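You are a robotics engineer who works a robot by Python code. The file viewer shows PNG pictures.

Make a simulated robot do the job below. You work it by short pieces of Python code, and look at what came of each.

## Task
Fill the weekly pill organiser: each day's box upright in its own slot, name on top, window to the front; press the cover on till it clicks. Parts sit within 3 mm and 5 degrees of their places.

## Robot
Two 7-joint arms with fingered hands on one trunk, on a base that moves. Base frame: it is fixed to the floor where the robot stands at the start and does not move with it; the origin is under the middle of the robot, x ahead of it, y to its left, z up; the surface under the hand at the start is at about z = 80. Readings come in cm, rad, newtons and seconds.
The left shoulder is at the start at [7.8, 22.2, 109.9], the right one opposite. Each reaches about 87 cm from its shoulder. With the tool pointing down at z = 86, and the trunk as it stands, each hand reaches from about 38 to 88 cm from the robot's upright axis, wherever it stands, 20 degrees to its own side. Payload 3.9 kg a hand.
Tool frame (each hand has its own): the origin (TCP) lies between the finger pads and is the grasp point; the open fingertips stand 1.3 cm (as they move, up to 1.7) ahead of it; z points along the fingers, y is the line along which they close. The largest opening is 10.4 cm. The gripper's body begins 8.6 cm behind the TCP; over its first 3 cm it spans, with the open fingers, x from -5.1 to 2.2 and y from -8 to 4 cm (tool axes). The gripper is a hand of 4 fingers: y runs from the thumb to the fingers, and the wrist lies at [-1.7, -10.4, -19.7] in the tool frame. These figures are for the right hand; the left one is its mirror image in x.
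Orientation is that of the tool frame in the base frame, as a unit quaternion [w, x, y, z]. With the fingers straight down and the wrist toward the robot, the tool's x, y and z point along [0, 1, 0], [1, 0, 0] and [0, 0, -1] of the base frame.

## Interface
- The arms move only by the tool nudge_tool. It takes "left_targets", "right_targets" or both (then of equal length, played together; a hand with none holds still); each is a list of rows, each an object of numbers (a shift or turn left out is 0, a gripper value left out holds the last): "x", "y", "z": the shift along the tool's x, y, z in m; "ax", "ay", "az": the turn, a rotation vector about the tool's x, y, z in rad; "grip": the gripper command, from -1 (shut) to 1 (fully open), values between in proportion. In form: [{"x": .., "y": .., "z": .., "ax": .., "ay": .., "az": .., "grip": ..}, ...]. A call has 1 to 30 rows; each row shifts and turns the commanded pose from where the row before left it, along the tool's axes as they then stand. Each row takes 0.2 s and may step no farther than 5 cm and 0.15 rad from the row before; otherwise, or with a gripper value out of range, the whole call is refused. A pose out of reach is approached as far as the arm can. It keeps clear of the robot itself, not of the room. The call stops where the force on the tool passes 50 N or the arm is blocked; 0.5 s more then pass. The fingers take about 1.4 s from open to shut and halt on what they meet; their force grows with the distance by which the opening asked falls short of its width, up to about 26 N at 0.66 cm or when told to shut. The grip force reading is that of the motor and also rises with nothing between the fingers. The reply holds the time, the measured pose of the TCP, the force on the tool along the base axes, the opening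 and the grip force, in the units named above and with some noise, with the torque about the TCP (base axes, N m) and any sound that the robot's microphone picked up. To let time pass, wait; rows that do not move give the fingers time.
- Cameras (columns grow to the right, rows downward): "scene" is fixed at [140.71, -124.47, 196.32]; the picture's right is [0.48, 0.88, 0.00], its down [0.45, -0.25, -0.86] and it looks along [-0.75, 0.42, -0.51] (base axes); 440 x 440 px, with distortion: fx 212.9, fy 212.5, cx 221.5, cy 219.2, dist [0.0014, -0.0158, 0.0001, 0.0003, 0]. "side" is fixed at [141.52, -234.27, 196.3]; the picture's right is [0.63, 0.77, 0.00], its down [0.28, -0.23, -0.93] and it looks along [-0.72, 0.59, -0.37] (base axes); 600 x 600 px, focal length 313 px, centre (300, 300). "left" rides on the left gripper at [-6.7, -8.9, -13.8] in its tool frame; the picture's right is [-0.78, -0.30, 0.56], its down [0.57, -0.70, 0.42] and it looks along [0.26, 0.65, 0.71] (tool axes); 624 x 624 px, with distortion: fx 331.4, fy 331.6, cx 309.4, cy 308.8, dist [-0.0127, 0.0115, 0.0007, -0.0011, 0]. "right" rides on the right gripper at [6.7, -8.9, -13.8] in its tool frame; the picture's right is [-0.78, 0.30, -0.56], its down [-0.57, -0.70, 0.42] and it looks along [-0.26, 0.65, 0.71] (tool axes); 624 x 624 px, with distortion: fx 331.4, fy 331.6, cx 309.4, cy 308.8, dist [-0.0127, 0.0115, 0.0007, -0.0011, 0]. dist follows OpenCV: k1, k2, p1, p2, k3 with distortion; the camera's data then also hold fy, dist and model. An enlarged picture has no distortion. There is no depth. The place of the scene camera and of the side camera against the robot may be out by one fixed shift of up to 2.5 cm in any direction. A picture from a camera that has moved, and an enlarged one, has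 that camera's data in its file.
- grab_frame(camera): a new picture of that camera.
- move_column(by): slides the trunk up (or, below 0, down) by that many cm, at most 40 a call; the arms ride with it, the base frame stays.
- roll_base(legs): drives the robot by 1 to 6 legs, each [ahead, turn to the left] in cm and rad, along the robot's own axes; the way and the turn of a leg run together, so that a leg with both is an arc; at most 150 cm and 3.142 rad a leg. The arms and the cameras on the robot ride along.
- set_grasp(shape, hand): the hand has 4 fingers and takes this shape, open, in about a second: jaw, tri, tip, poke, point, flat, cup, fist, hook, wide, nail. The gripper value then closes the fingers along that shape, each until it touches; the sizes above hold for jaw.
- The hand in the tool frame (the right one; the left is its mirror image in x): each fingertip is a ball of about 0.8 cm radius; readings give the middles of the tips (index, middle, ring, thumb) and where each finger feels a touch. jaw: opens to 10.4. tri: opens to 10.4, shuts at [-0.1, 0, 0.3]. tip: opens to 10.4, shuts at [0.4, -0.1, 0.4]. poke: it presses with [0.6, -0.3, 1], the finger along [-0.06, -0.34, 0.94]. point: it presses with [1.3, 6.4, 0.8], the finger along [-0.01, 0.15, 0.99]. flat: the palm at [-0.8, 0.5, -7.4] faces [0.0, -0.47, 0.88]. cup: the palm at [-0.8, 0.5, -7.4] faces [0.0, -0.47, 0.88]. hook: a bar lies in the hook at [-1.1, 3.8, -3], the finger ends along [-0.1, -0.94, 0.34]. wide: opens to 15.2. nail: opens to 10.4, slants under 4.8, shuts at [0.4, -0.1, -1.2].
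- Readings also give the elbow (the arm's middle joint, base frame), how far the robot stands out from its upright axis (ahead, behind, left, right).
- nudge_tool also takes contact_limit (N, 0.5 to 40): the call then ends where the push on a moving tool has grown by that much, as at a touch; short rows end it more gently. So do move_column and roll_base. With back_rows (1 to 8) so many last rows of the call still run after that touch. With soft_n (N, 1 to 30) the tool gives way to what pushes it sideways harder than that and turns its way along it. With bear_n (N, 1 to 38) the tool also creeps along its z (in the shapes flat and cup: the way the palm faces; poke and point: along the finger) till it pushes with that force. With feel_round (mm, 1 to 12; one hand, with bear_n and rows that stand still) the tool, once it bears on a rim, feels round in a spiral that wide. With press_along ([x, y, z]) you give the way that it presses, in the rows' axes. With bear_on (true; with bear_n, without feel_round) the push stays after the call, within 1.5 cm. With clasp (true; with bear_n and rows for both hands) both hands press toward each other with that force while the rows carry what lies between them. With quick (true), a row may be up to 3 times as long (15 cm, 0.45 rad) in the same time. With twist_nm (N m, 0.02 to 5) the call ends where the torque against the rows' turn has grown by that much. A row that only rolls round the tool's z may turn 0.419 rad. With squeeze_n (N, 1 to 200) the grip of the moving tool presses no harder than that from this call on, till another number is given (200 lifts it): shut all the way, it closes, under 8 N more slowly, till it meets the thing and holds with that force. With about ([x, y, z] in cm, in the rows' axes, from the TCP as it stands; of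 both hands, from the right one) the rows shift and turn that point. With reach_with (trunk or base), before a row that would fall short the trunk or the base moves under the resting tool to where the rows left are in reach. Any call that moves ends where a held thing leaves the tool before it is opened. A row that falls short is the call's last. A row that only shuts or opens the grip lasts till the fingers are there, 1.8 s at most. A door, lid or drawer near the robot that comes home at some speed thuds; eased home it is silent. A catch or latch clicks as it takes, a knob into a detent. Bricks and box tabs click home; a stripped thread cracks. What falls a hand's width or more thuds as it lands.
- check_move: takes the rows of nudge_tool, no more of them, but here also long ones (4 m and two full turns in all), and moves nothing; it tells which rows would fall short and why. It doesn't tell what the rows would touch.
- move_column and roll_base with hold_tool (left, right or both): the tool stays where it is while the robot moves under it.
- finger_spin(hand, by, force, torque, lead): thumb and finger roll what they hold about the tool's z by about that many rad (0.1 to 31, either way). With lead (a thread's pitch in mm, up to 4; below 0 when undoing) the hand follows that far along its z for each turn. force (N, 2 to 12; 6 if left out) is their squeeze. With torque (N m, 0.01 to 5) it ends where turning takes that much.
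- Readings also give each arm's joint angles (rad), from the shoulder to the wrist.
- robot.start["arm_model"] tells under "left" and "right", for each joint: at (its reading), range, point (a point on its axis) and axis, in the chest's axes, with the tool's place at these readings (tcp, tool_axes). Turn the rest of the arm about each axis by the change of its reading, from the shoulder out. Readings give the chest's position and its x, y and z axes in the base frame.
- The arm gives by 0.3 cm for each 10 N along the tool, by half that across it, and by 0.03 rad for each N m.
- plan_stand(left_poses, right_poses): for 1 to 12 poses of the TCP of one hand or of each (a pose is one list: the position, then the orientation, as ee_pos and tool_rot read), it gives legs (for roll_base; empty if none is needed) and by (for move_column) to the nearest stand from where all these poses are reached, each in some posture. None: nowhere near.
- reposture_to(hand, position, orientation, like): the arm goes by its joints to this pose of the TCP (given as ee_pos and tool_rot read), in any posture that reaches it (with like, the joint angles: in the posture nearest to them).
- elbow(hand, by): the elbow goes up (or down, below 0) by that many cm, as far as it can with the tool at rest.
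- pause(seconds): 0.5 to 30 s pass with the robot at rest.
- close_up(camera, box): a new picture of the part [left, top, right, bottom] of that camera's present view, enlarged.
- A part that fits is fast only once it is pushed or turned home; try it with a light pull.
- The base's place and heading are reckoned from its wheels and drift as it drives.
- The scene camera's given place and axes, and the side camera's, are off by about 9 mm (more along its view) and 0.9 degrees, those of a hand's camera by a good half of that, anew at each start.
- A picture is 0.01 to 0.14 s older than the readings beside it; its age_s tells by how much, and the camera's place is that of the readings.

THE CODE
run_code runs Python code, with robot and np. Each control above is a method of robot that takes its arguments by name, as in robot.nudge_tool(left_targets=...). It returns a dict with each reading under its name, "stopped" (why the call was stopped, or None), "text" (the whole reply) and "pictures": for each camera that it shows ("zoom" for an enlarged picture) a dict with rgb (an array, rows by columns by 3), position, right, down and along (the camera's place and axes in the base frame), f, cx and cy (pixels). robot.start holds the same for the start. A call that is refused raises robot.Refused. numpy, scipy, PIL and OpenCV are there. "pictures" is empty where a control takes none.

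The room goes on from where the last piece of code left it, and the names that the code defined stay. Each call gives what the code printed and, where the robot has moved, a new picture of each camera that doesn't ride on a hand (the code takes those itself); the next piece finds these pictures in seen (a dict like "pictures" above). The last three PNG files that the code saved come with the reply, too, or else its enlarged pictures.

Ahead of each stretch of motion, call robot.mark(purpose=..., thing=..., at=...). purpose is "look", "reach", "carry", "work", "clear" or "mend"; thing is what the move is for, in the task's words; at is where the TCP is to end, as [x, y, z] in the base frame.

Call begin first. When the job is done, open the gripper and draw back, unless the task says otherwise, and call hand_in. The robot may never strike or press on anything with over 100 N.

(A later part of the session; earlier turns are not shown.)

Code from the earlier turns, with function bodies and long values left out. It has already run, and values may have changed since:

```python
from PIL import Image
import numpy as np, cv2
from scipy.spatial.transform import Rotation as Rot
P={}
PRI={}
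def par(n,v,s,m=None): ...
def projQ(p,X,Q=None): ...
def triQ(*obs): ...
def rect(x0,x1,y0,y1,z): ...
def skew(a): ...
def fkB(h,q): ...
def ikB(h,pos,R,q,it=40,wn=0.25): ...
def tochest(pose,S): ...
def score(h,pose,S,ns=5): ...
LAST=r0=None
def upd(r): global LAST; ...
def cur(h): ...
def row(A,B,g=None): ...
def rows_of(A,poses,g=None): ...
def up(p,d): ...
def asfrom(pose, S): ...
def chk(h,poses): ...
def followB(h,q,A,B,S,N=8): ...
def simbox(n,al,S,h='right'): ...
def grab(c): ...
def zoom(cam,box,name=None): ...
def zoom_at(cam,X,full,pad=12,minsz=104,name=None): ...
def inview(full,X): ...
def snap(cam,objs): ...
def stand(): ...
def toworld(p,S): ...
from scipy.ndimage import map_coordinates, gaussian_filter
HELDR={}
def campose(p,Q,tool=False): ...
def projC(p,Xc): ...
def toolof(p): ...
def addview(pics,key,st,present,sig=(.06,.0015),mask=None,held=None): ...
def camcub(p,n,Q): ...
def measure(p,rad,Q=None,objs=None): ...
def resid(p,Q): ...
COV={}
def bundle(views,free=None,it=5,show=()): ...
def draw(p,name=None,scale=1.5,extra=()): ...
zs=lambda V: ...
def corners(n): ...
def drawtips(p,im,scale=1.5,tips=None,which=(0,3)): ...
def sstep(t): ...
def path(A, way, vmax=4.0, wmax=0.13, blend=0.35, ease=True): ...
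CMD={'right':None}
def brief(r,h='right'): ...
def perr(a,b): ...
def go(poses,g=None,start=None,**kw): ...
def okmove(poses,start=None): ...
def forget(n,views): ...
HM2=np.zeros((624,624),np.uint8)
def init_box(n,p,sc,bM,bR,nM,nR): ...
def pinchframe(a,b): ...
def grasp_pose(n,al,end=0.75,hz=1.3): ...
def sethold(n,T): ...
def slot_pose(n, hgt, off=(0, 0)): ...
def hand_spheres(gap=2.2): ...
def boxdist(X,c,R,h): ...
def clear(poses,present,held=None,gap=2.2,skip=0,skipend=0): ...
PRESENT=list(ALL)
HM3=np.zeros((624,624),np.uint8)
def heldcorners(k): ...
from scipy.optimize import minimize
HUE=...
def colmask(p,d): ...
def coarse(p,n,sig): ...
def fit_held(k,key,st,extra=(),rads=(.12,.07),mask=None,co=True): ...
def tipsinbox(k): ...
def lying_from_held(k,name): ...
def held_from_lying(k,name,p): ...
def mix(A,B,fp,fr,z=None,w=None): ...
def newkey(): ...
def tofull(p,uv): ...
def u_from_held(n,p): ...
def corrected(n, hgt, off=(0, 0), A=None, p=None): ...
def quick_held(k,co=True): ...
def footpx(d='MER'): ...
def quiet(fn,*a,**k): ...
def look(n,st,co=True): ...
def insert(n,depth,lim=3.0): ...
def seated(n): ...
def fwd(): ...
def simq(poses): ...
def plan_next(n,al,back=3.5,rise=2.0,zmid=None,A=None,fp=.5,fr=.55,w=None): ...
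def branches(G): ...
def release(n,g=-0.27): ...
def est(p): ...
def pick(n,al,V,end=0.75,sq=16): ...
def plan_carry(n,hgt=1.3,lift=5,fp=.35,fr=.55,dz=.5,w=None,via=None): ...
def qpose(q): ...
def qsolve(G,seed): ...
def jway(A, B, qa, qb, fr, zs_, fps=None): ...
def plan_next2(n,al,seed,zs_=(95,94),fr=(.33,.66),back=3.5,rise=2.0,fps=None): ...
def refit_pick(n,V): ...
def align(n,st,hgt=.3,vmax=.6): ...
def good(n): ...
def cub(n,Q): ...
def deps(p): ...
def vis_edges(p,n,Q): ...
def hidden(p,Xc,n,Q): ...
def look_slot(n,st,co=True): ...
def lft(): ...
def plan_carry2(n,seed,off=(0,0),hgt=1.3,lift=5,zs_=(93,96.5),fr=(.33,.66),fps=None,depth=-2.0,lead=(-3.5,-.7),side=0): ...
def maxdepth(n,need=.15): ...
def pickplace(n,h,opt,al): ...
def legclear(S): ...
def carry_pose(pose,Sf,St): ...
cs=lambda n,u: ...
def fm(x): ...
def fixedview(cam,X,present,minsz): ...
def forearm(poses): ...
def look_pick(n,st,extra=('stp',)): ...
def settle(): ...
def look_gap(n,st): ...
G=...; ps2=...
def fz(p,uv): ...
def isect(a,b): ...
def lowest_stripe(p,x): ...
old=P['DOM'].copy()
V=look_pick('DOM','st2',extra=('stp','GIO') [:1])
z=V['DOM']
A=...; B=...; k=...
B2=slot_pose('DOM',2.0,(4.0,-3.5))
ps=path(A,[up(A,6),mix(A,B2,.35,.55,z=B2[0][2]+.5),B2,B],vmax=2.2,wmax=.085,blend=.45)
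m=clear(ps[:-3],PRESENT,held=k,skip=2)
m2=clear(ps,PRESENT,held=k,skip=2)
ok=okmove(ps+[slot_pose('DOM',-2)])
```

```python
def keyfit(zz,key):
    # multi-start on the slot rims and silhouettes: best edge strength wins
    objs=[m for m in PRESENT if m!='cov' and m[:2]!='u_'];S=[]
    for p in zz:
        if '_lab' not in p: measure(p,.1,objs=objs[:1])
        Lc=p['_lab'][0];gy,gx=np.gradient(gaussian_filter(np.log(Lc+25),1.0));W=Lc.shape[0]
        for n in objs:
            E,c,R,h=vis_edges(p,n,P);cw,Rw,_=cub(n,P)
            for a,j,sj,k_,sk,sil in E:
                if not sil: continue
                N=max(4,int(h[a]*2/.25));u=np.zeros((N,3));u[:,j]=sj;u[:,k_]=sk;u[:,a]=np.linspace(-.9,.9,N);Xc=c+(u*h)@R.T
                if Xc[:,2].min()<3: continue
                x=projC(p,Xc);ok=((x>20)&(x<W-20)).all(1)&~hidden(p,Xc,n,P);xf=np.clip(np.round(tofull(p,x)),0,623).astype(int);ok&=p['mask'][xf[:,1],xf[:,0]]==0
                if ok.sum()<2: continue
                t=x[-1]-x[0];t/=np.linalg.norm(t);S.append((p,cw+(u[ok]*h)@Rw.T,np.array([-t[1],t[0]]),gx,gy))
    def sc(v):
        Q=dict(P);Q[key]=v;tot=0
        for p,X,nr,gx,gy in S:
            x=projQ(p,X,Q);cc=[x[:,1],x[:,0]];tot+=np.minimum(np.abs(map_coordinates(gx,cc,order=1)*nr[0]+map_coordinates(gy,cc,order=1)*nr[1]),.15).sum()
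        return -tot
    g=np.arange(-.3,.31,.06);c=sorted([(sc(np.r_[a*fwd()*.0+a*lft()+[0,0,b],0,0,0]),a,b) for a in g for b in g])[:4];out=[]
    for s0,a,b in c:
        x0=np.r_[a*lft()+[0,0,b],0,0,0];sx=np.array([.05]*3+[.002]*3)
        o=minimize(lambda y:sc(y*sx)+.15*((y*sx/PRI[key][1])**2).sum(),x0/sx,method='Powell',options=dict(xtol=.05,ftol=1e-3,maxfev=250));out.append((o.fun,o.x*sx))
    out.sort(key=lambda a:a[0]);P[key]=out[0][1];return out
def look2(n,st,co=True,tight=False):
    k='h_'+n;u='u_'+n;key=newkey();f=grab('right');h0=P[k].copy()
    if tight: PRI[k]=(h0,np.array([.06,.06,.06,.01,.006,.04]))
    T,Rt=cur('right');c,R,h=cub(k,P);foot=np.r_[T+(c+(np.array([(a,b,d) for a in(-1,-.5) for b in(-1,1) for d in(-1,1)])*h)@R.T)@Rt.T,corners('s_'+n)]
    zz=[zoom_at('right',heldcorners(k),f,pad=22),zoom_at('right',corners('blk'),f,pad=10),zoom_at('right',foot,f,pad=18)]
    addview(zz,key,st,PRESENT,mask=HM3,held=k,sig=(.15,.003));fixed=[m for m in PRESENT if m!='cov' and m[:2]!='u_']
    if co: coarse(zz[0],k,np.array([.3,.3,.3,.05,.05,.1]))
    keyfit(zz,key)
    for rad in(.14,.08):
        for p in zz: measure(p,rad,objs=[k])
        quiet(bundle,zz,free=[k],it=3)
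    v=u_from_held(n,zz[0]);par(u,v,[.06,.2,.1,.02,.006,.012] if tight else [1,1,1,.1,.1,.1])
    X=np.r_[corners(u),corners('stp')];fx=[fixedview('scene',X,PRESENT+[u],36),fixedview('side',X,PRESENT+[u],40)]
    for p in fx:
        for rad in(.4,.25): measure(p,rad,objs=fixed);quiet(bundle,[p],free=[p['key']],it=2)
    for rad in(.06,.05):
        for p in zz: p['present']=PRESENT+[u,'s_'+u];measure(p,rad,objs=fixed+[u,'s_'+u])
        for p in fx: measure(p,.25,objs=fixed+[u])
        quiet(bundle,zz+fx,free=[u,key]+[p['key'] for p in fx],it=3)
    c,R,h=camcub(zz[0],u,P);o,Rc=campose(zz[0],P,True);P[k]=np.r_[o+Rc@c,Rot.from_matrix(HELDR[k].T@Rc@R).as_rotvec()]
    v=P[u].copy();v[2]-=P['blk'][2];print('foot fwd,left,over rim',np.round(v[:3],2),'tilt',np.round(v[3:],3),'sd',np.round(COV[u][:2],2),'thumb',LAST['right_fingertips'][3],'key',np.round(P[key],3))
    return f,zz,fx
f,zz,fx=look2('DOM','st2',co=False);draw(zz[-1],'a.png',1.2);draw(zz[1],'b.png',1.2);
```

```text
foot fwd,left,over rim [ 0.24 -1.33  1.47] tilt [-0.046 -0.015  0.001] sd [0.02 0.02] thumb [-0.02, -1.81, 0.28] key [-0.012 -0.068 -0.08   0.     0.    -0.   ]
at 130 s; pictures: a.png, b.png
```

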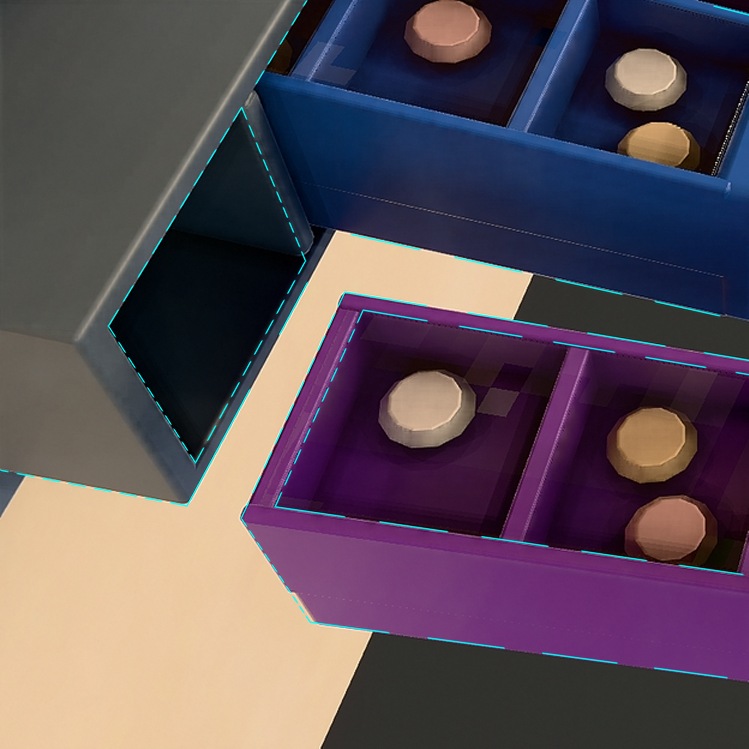

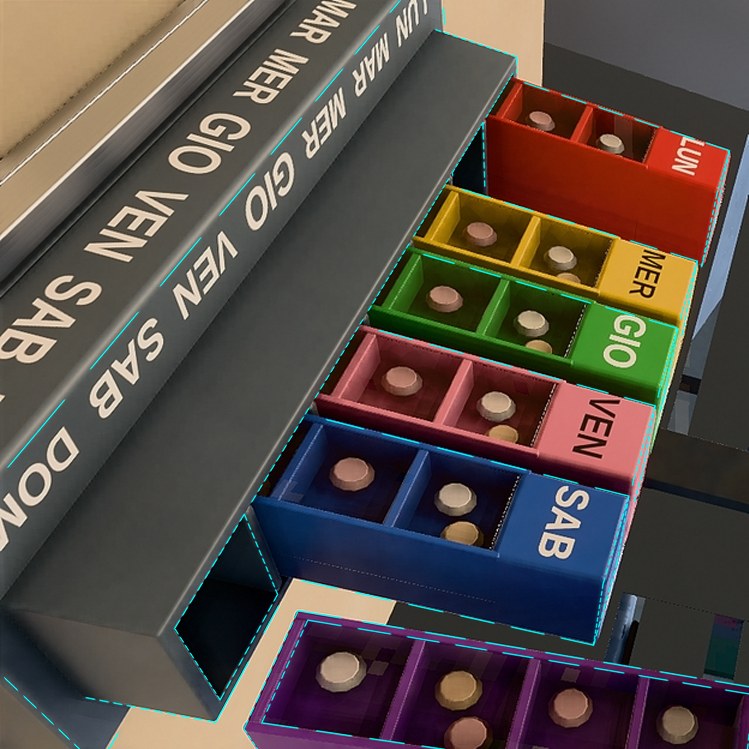

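```python
def align(n,st,hgt=.3,vmax=.6,**kw):
    B=corrected(n,hgt);r=go(path(CMD['right'],[B],vmax=vmax,wmax=.025,ease=False));return look2(n,st,**kw)
f,zz,fx=align('DOM','st2',hgt=.27,vmax=.5);draw(zz[-1],'a.png',1.1)
def good(n): v=P['u_'+n];return abs(v[0])<.15 and abs(v[1])<.13 and np.abs(v[3:]).max()<.03
d=maxdepth('DOM',.15);print(d)
if good('DOM') and d:
    r=insert('DOM',d);zoom('right',[80,250,380,550],'b.png')
```

```text
t 130.7 stop None pos [73.51, 6.53, 94.79] F [-0.5, 0.5, -0.1] gap 1.44 grip 16.0 q [-0.57, 0.22, -0.03, 1.9, -1.02, 0.39, 0.04]
    right_touch : [[0.74, 0.9, 0.36], None, None, [0.1, -1.3, 0.28]]
    right joints allow a turn about the tool's z of : [0.349, -0.349]
   err [-0.03  0.08  0.1 ] [ 0.001 -0.004 -0.007]
foot fwd,left,over rim [ 0.03 -0.04  0.19] tilt [-0.005 -0.006 -0.003] sd [0.02 0.02] thumb [-0.02, -1.81, 0.28] key [-0.066 -0.196 -0.104  0.     0.     0.   ]
2.0999999999999983
t 132.5 stop None pos [73.56, 6.45, 92.4] F [0.8, -0.4, 0.0] gap 1.44 grip 16.1 q [-0.56, 0.21, -0.04, 1.84, -0.95, 0.42, -0.05]
    right_touch : [[0.73, 1.0, 0.41], None, None, [0.05, -1.3, 0.29]]
    right joints allow a turn about the tool's z of : [0.524, -0.524]
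   err [-0.01  0.    0.  ] [ 0.003 -0.006 -0.004]
foot now about -2.2
at 133 s; pictures: scene, side, a.png, b.png
```

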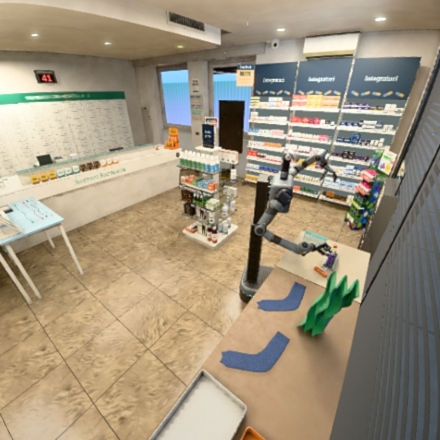

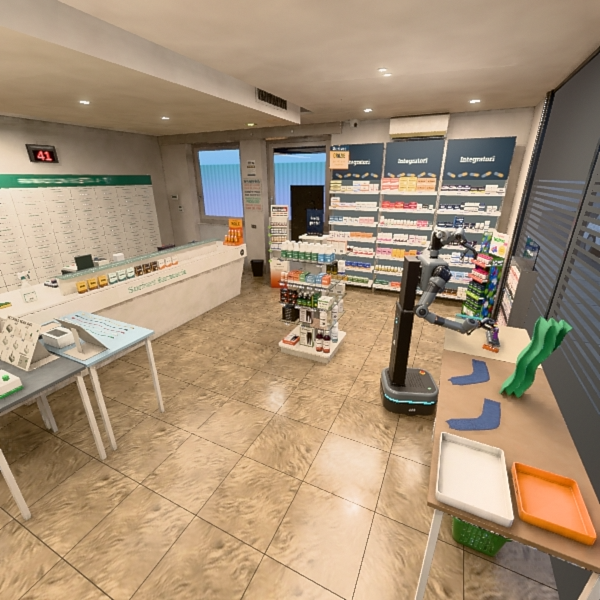

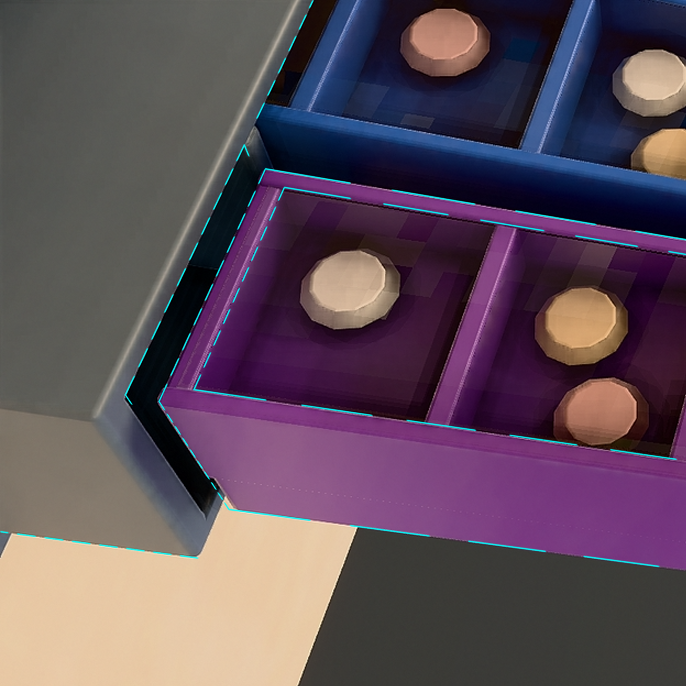

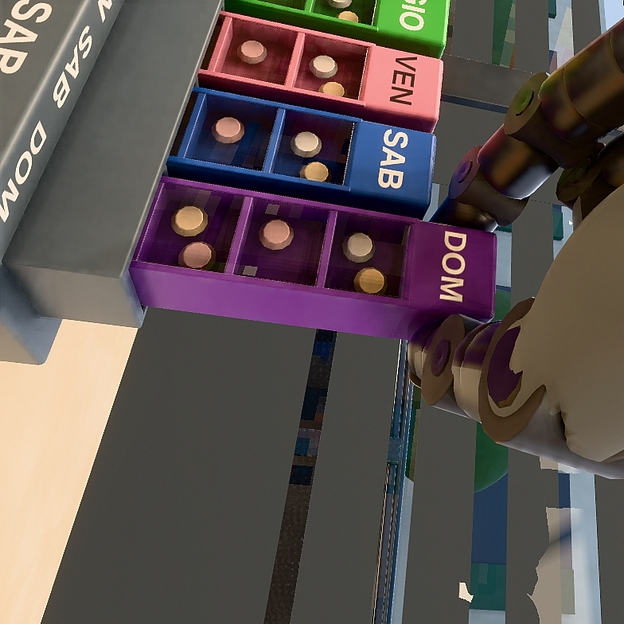

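```python
r=release('DOM',-0.48);zoom('right',[80,250,380,550],'a.png');seated('DOM')
print(LAST['right_joint angles']);branches(grasp_pose('MAR',22))
ps2,G,ok2=plan_next('MAR',22,back=.5,rise=3,zmid=96);forearm(ps2+[G])
ps,G,ok=plan_next2('MAR',22,[0.5,1.3,-1.0,1.4,1.6,-0.9,-0.4],zs_=(97,95),back=0.5,rise=3,fps=(.3,.7));forearm(ps+[G])
```

```text
t 134.0 stop None pos [73.54, 6.44, 92.4] F [0.2, -0.2, 0.1] gap 2.67 grip 0.0 q [-0.56, 0.21, -0.04, 1.84, -0.95, 0.42, -0.05]
    left_mean force : [-0.01, 0.13, 0.09]
    right_mean force : [0.17, 0.05, -0.16]
    right joints allow a turn about the tool's z of : [0.524, -0.524]
[-0.56, 0.208, -0.042, 1.845, -0.953, 0.417, -0.051]
    [ 0.13  1.17 -0.49  1.41  1.93 -0.93 -0.75] err 0.0 m 0.94 elbow [ 62. -33. 117.]
    [ 0.37  1.29 -1.13  1.13 -0.51  0.82  1.8 ] err 0.0 m 1.09 elbow [ 65. -31. 121.]
MAR 22 16 rows [80.7 -4.5 81.5]
clear: {('hand', 'MAR'): (1.56, 15, 0)}
check: every row is in reach
sim margin 0.45 err 0.0 q end [ 0.43  1.32 -1.25  1.15 -0.41  0.79  1.75] elbow [ 65.346 -30.502 121.477]
forearm clear 9
MAR 22 16 rows [80.7 -4.5 81.5] [ 0.2   1.32 -0.48  1.46  2.04 -1.   -0.7 ]
clear: {('hand', 'MAR'): (1.56, 15, 0)}
check: every row is in reach
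sim margin 0.33 err 0.0 q end [ 0.62  1.38 -1.26  1.36  2.51 -0.72 -1.02] elbow [ 67.042 -28.882 124.833]
forearm clear 9
at 134 s; pictures: scene, side, a.png
```

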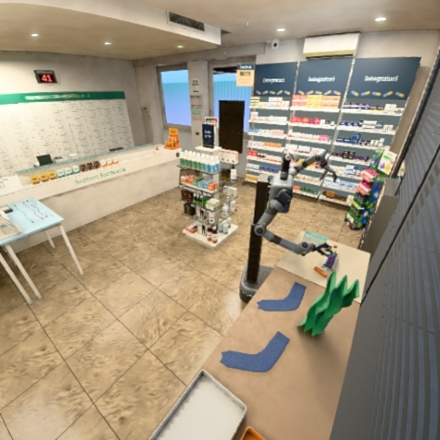

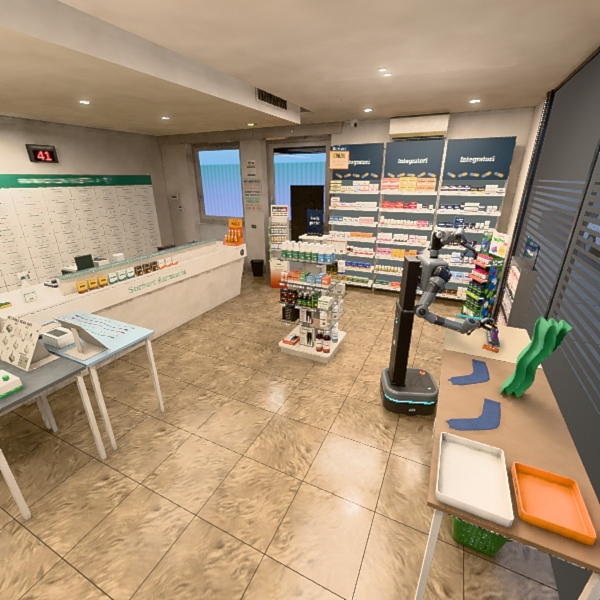

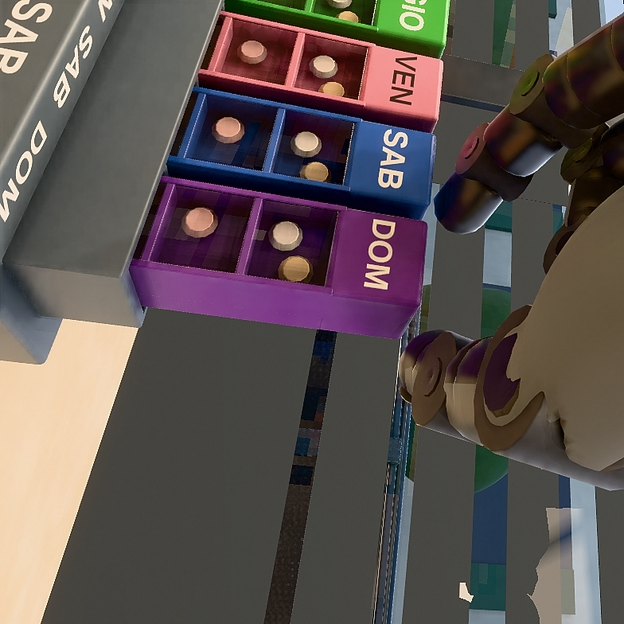

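```python
def look_pick(n,st):
    key=newkey();V=snap('right',[n]);z=V[n];addview([z],key,st,PRESENT,mask=HM2);old=P[n].copy()
    coarse(z,n,np.array([1,1,.2]));print('outline',np.round(P[n]-old,2))
    if np.abs(P[n]-old)[:2].max()<.7: P[n]=old.copy()
    else: PRI[n]=(P[n].copy(),PRI[n][1])
    for rad in(.25,.15,.08): measure(z,rad,objs=[n]);quiet(bundle,[z],free=[n,key],it=3)
    print(n,'moved by',np.round(P[n]-old,3),'key',np.round(P[key],3));Image.fromarray(drawtips(z,draw(z,scale=1.1),1.1)).save('b.png');return V
robot.mark(purpose='reach',thing='MAR box',at=G[0].tolist())
r=go(ps2,g=[-0.48]*2+[-0.22]*(len(ps2)-2))
old=P['MAR'].copy();V=look_pick('MAR','st2')
```

```text
t 137.7 stop None pos [81.9, -4.33, 84.41] F [-0.6, -0.4, 0.6] gap 4.13 grip 0.0 q [0.48, 1.38, -1.28, 1.18, -0.39, 0.81, 1.78]
    right joints allow a turn about the tool's z of : [0.698, -0.873]
   err [ 0.    0.16 -0.05] [-0.001 -0.001 -0.006]
outline [0.11 0.17 0.  ]
MAR moved by [0.073 0.208 0.001] key [-0.    -0.     0.037 -0.     0.     0.   ]
at 138 s; pictures: scene, side, b.png
```

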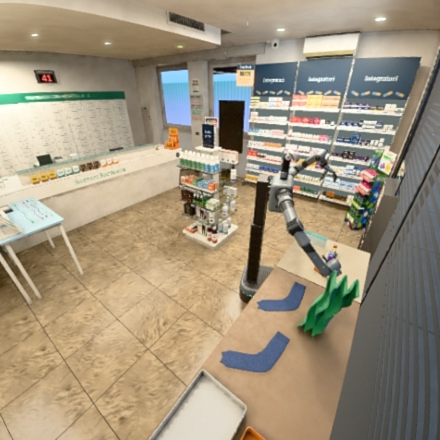

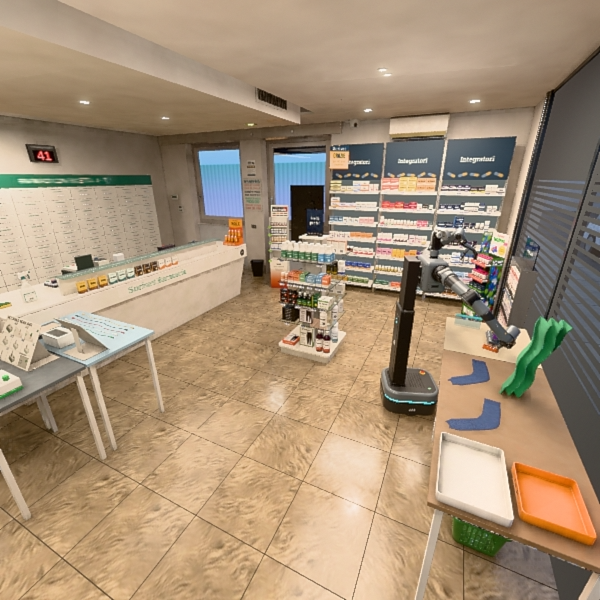

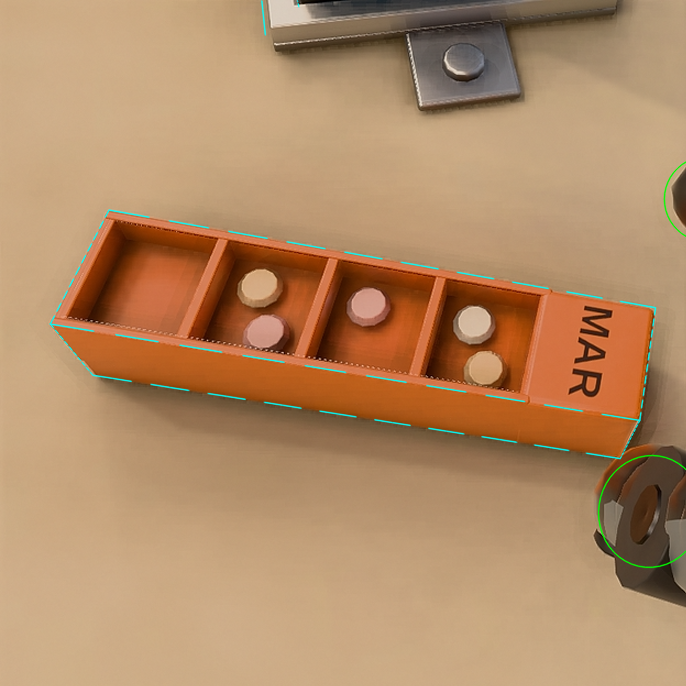

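```python
k=pick('MAR',22,V,end=0.7);TP=LAST['t']
if k:
    A=CMD['right'];B=slot_pose('MAR',7.6)
    ps=path(A,[up(A,7),mix(A,B,.25,.5,z=B[0][2]+1.5),B],vmax=2.2,wmax=.085,blend=.45);print(len(ps))
    m=clear(ps,PRESENT,held=k,skip=2);dn=path(B,[slot_pose('MAR',-1.9)]);clear(dn,PRESENT);ok=okmove(ps+[slot_pose('MAR',-2)]);simq(ps+dn);forearm(ps+dn)
```

```text
check: every row is in reach
t 138.9 stop None pos [80.75, -4.14, 81.38] F [-0.6, 0.4, 0.3] gap 4.13 grip 0.0 q [0.45, 1.32, -1.29, 1.14, -0.38, 0.78, 1.74]
    right joints allow a turn about the tool's z of : [0.698, -0.698]
   err [-0.07  0.11 -0.11] [-0.001 -0.001 -0.007]
t 140.8 stop None pos [80.74, -4.12, 81.41] F [0.3, 0.0, 0.0] gap 1.8 grip 16.2 q [0.45, 1.32, -1.29, 1.14, -0.38, 0.78, 1.74]
    left_mean force : [-0.12, 0.02, -0.1]
    right_mean force : [-0.02, 0.02, 0.16]
    right_touch : [[0.66, 1.17, 0.39], None, None, [-0.01, -1.0, 0.24]]
    right joints allow a turn about the tool's z of : [0.698, -0.698]
[[0.73, 1.53, 0.44], [-1.12, -0.32, -5.11], [-3.04, -0.62, -5.85], [-0.15, -1.55, 0.25]]
tips in box frame [array([ 4.374,  1.82 , -0.561]), array([ 4.237, -1.386, -0.542])] touch [array([ 4.343,  1.454, -0.519]), array([ 4.295, -0.822, -0.514])]
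[ 4.084 -1.602  1.744 -0.018 -0.08   0.101]
24
clear: {('box', 'u_MER'): (1.46, 22, 0), ('box', 'u_LUN'): (1.5, 23, 3), ('box', 'u_GIO'): (1.57, 21, 0), ('box', 'u_VEN'): (1.9, 19, 0), ('box', 'u_SAB'): (2.22, 18, 0), ('box', 'u_DOM'): (2.89, 17, 0)}
clear: {('hand', 'u_MER'): (0.29, 3, 3), ('hand', 'u_LUN'): (0.41, 3, 0), ('hand', 'u_GIO'): (0.65, 3, 4), ('hand', 'u_VEN'): (2.7, 3, 4)}
check: every row is in reach
sim margin 0.02 err 10.52 q end [ 1.08  1.08 -2.12  1.89 -0.98 -1.19  1.37] elbow [ 69.772 -18.167 124.508]
forearm clear 9
at 141 s; pictures: scene, side, a.png
```

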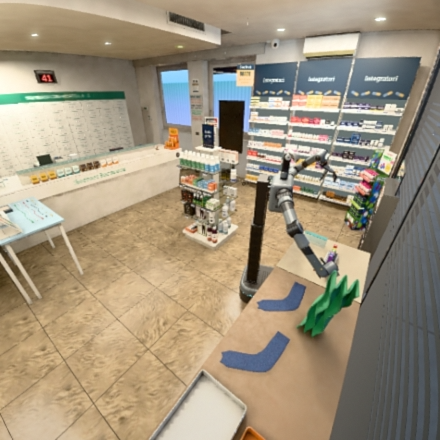

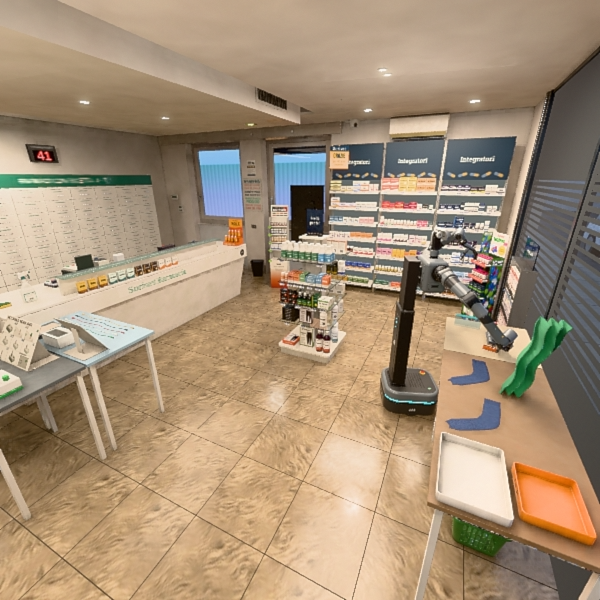

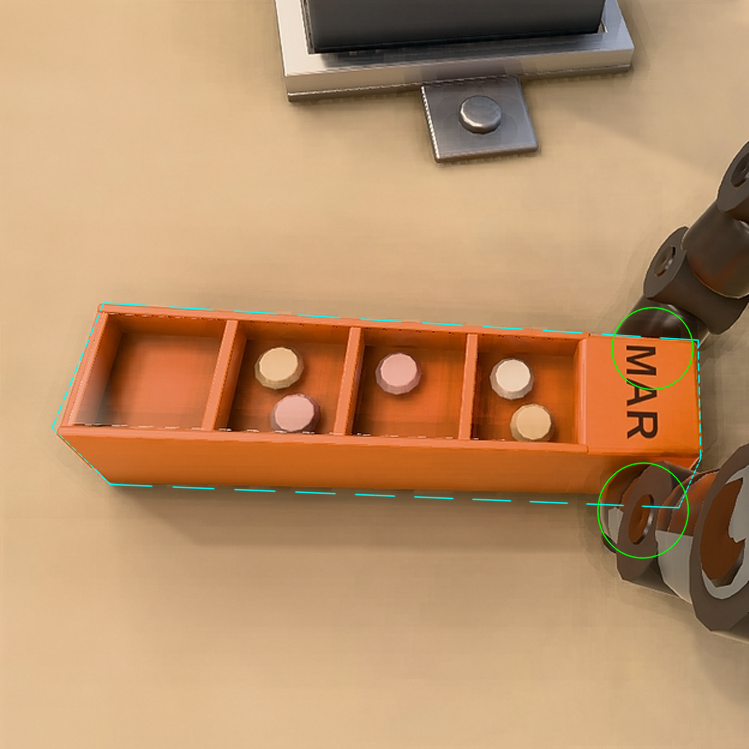

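```python
def simtraj(poses):
    S=stand();q=np.array([LAST['right_joint angles']]);Qs=[];E=[];M=[]
    for ps_ in poses:
        p,R=tochest(ps_,S);q,e,m,pts=ikB('right',p,R,q,it=8,wn=0.1);Qs.append(q[0]);E.append(e[0]);M.append(m[0])
    return np.array(Qs),np.array(E),np.array(M)
Qs,E,M=simtraj(ps+dn)
print(np.round(Qs[::3],2))
cands={}
for fp,fr,dz in((.5,.4,0),(.7,.45,0),(.85,.5,0),(.6,.3,-2),(.9,.35,-1)):
    pp=path(A,[up(A,11),mix(A,B,fp,fr,z=B[0][2]+dz),B],vmax=2.4,wmax=.085,blend=.45);Qs,E,M=simtraj(pp+dn);cands[fp]=pp
    print(fp,fr,len(pp),'margin',round(M.min(),2),'err',round(E.max(),2),'maxstep',round(np.abs(np.diff(Qs,axis=0)).max(),2),np.round(Qs[-1],2),'clear',quiet(clear,pp,PRESENT,held=k,skip=2))
Image.fromarray(np.zeros((8,8,3),np.uint8)).save('a.png')
```

```text
[[ 0.46  1.35 -1.29  1.18 -0.39  0.78  1.76]
 [ 0.47  1.53 -1.25  1.39 -0.42  0.75  1.83]
 [ 0.39  1.72 -1.15  1.69 -0.38  0.51  1.71]
 [ 0.25  1.91 -1.01  2.   -0.07  0.24  1.31]
 [ 1.93  2.08 -2.55  2.26  0.23 -0.05  0.66]
 [ 1.87  1.95 -2.55  2.17 -1.15 -0.18  1.97]
 [ 1.6   1.7  -2.42  2.26 -0.94 -0.64  1.63]
 [ 1.41  1.41 -2.28  2.23 -0.88 -1.01  1.4 ]
 [ 1.27  1.25 -2.18  2.13 -0.9  -1.15  1.3 ]
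 [ 1.08  1.08 -2.12  1.89 -0.98 -1.19  1.37]]
0.5 0.4 25 margin 0.02 err 6.86 maxstep 0.62 [-0.31  0.5  -0.26  1.95 -2.72  0.1   1.96] clear 1.31
0.7 0.45 25 margin 0.02 err 6.97 maxstep 0.53 [-0.31  0.5  -0.26  1.95 -2.72  0.1   1.95] clear 1.31
0.85 0.5 26 margin 0.02 err 6.99 maxstep 0.49 [-0.31  0.5  -0.26  1.95 -2.72  0.1   1.95] clear 1.31
0.6 0.3 27 margin 0.02 err 6.57 maxstep 0.55 [-0.31  0.5  -0.26  1.95 -2.72  0.1   1.95] clear 0.86
0.9 0.35 29 margin 0.02 err 6.74 maxstep 0.43 [-0.31  0.5  -0.26  1.95 -2.72  0.1   1.95] clear 1.15
at 141 s; pictures: a.png
```

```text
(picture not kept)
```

```python
W1=up(A,8);q1=simtraj(path(A,[W1]))[0][-1];cands={}
for i,seed in enumerate(([0,1.1,-0.89,1.9,-1.5,-0.6,1.3],[-0.5,0.3,0,1.9,-1,0.4,0],[0.5,1.2,-1.4,1.9,-1.0,-0.8,1.3],[0,0.8,-0.7,1.9,-0.5,-0.3,0.3])):
    qb=qsolve(B,seed);way=[qpose(q1+(qb-q1)*t) for t in(.25,.5,.75)];way=[(np.array([w[0][0],w[0][1],max(w[0][2],z)]),w[1]) for w,z in zip(way,(96,101,103))]
    pp=path(A,[W1]+way+[B],vmax=2.6,wmax=.095,blend=.45);Qs,E,M=simtraj(pp+dn);cands[i]=pp
    print(i,np.round(qb,2),[np.round(w[0]).tolist() for w in way]);print('  ',len(pp),'margin',round(M.min(),2),'err',round(E.max(),2),'maxstep',round(np.abs(np.diff(Qs,axis=0)).max(),2),np.round(Qs[-1],2),'clear',quiet(clear,pp,PRESENT,held=k,skip=2));okmove(pp+dn)
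Image.fromarray(np.zeros((8,8,3),np.uint8)).save('a.png')
```

```text
0 [ 0.05  1.09 -0.83  2.15 -0.94 -0.63  0.64] [[76.0, 3.0, 96.0], [72.0, 11.0, 101.0], [69.0, 17.0, 103.0]]
   23 margin 0.28 err 0.02 maxstep 0.35 [ 0.95  1.12 -1.97  1.89 -1.03 -1.12  1.32] clear 1.49
check: every row is in reach
1 [-0.14  0.86 -0.64  2.15 -0.87 -0.49  0.35] [[74.0, 5.0, 96.0], [68.0, 13.0, 101.0], [66.0, 19.0, 103.0]]
   24 margin 0.28 err 0.0 maxstep 0.11 [ 0.52  1.14 -1.47  1.88 -1.16 -0.89  1.16] clear 1.49
check: every row is in reach
2 [ 0.52  1.31 -1.33  2.17 -0.95 -0.85  0.96] [[79.0, 2.0, 96.0], [76.0, 9.0, 101.0], [72.0, 15.0, 103.0]]
   22 margin 0.02 err 2.09 maxstep 0.47 [-0.31  0.5  -0.26  1.95 -2.73  0.1   1.96] clear 1.48
check: every row is in reach
3 [-0.17  0.8  -0.61  2.15 -0.84 -0.46  0.26] [[73.0, 5.0, 96.0], [67.0, 14.0, 101.0], [65.0, 19.0, 103.0]]
   24 margin 0.29 err 0.0 maxstep 0.11 [ 0.44  1.13 -1.38  1.88 -1.19 -0.84  1.14] clear 1.48
check: every row is in reach
at 141 s; pictures: scene, side, a.png
```

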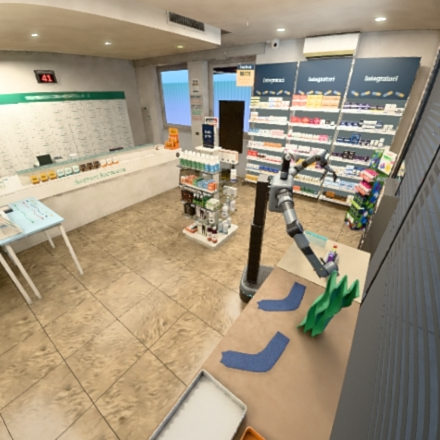

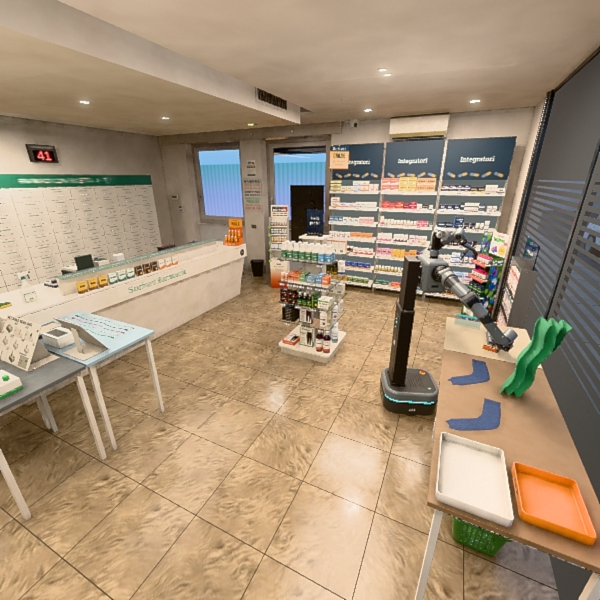

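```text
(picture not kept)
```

```python
ps=cands[3];clear(ps,PRESENT,held=k,skip=2)
robot.mark(purpose='carry',thing='MAR box',at=slot_pose('MAR',-2)[0].tolist())
r=go(ps);print(r['right_fingertips'][3]);settle()
HUE['MAR']=(21,9,.62)
f,zz,fx=look2('MAR','st2');draw(zz[0],'a.png',1.2);draw(fx[0],'b.png',1.4);draw(zz[2],'c.png',1.0);tipsinbox(k)
```

```text
clear: {('box', 'u_LUN'): (1.48, 22, 2), ('box', 'u_MER'): (1.5, 23, 1), ('box', 'u_DOM'): (2.09, 7, 26), ('hand', 'u_DOM'): (2.35, 6, 0)}
t 146.1 stop None pos [68.2, 18.23, 102.44] F [0.1, 0.3, -0.1] gap 1.81 grip 15.5 q [0.49, 1.31, -1.31, 2.17, -0.95, -0.85, 0.96]
    right_touch : [[0.63, 1.1, 0.43], None, None, [0.22, -1.02, 0.37]]
    right joints allow a turn about the tool's z of : [3.142, -4.189]
   err [-0.03 -0.02  0.22] [ 0.004 -0.001 -0.005]
[-0.01, -1.61, 0.23]
foot fwd,left,over rim [-0.01 -0.09  7.6 ] tilt [-0.038 -0.005  0.004] sd [0.03 0.11] thumb [-0.01, -1.61, 0.23] key [-0.096  0.019 -0.037 -0.     0.     0.001]
tips in box frame [array([ 4.423,  1.467, -0.136]), array([ 4.344, -1.76 ,  0.043])] touch [array([ 4.365,  0.982, -0.027]), array([ 4.27 , -1.136,  0.056])]
at 149 s; pictures: scene, side, a.png, b.png, c.png
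```

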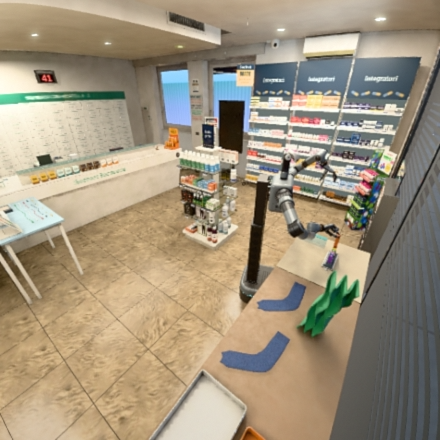

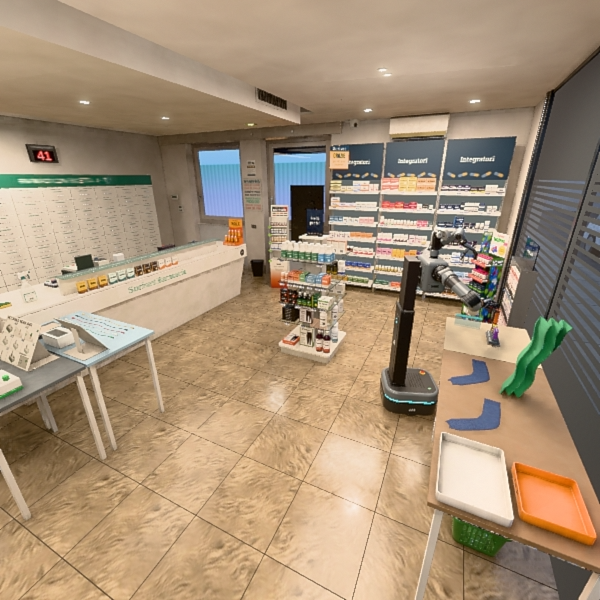

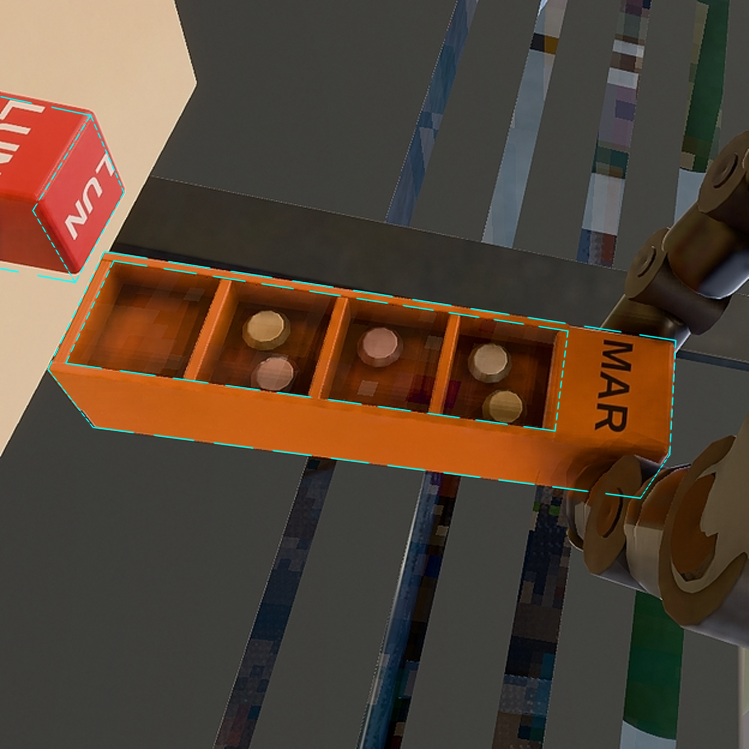

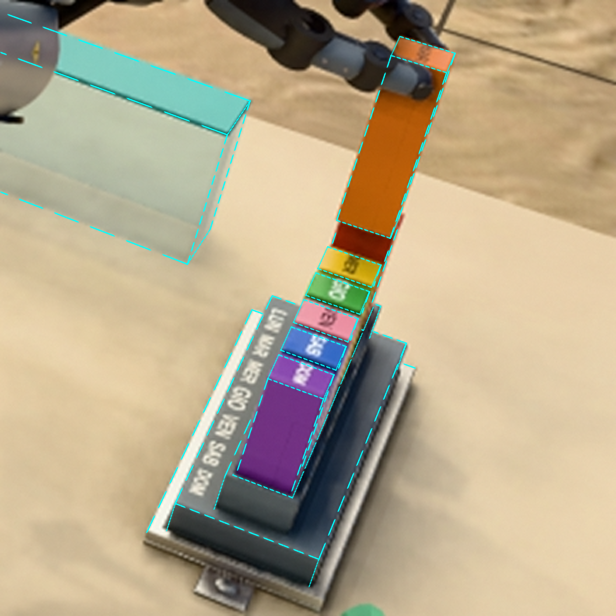

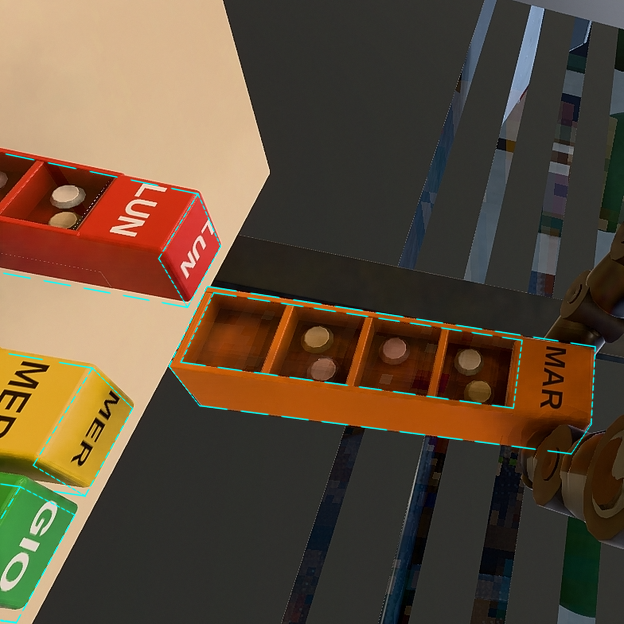

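```python
off=(0,.15)
ps=[mix(CMD['right'],corrected('MAR',6.8,off),t,t) for t in(.5,1)]+[corrected('MAR',h,off) for h in np.linspace(6.3,.33,13)]
r=go(ps,contact_limit=2.5)
f,zz,fx=look2('MAR','st2',co=False,tight=True);draw(zz[-1],'a.png',1.3);draw(zz[0],'b.png',1.0)
d=maxdepth('MAR',.12);print(d)
```

```text
t 152.0 stop None pos [68.29, 18.28, 95.14] F [0.5, -0.7, -0.6] gap 1.8 grip 16.1 q [0.44, 1.18, -1.35, 1.94, -1.18, -0.84, 1.16]
    right_touch : [[0.71, 1.06, 0.45], None, None, [0.07, -0.96, 0.29]]
    right joints allow a turn about the tool's z of : [2.793, -4.014]
   err [-0.05  0.13  0.19] [ 0.002 -0.002  0.001]
foot fwd,left,over rim [0.04 0.06 0.38] tilt [-0.003 -0.     0.01 ] sd [0.02 0.03] thumb [-0.01, -1.61, 0.23] key [ 0.011 -0.035 -0.112 -0.    -0.001 -0.001]
1.799999999999998
at 152 s; pictures: scene, side, a.png, b.png
```

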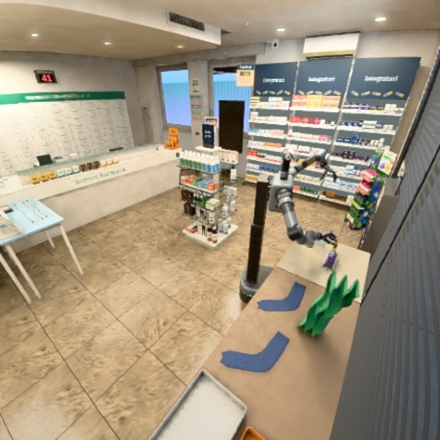

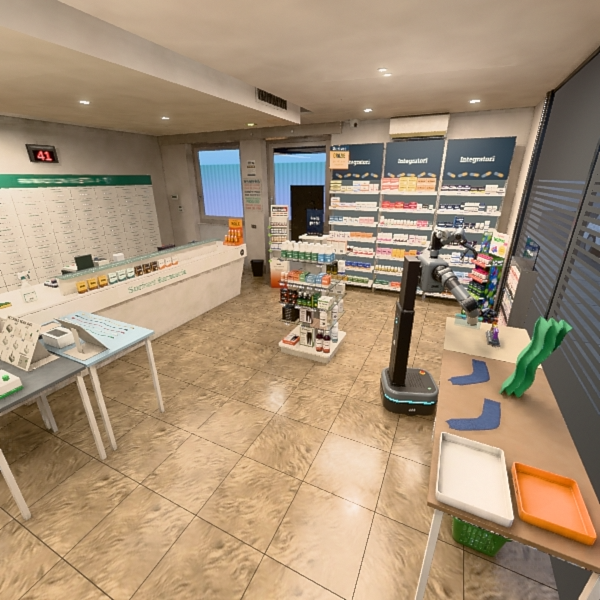

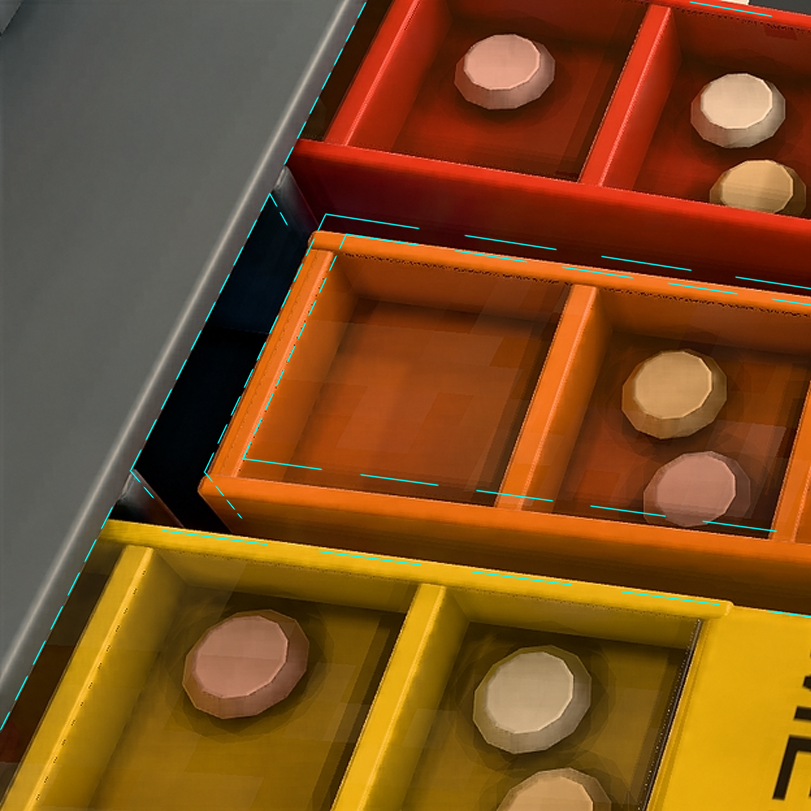

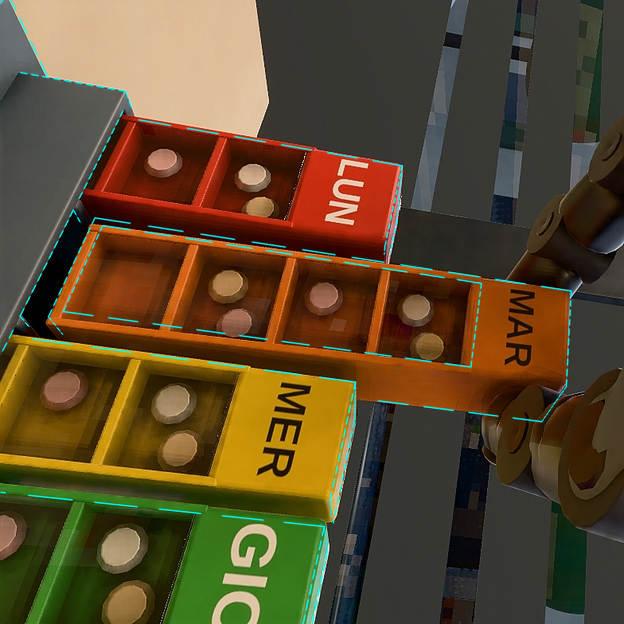

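```python
def refit_u(n,zz,fx,dv):
    u='u_'+n;key=zz[0]['key'];fixed=[m for m in PRESENT if m!='cov' and m[:2]!='u_'];par(u,P[u]+dv,[.06,.2,.1,.02,.006,.012])
    for rad in(.07,.05):
        for p in zz: measure(p,rad,objs=fixed+[u,'s_'+u])
        for p in fx: measure(p,.25,objs=fixed+[u])
        quiet(bundle,zz+fx,free=[u,key]+[p['key'] for p in fx],it=3)
    v=P[u].copy();v[2]-=P['blk'][2];print(np.round(v,3))
refit_u('MAR',zz,fx,np.array([0,-.15,0,-.016,0,0]));draw(zz[-1],'a.png',1.3);
```

```text
[ 0.031 -0.097  0.385 -0.022  0.     0.01 ]
at 152 s; pictures: a.png
```

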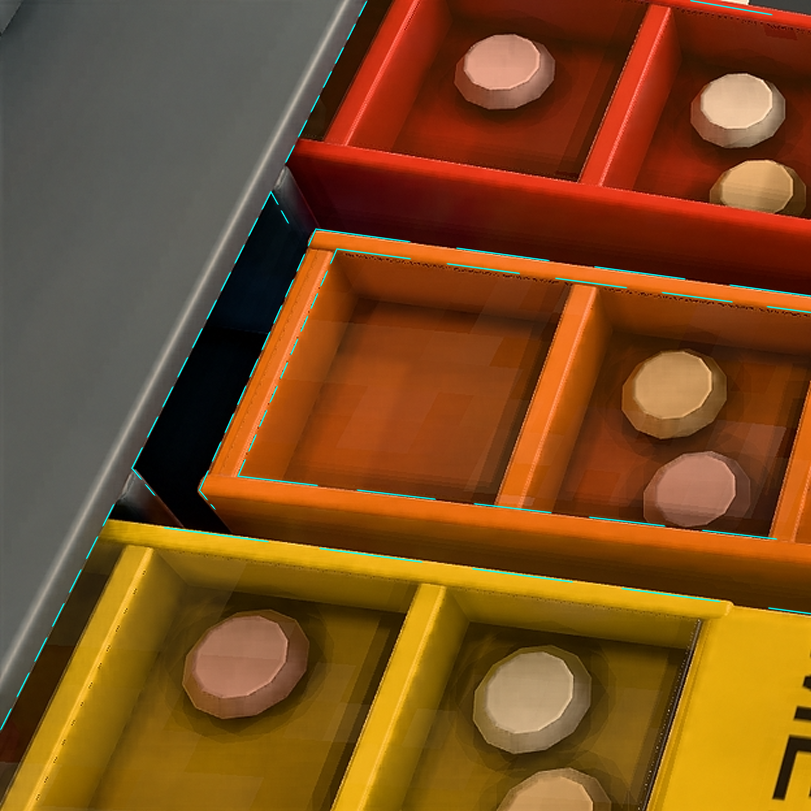

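```python
r=insert('MAR',1.9);zoom('right',[80,250,380,550],'b.png');
```

```text
t 153.7 stop None pos [68.46, 17.99, 93.01] F [-0.2, 0.3, 0.3] gap 1.81 grip 15.9 q [0.42, 1.13, -1.35, 1.86, -1.24, -0.85, 1.23]
    right_touch : [[0.65, 1.13, 0.47], None, None, [0.18, -1.0, 0.29]]
    right joints allow a turn about the tool's z of : [2.793, -4.014]
   err [ 0.1  -0.04  0.35] [-0.001  0.003  0.001]
foot now about -1.74
at 154 s; pictures: scene, side, b.png
```

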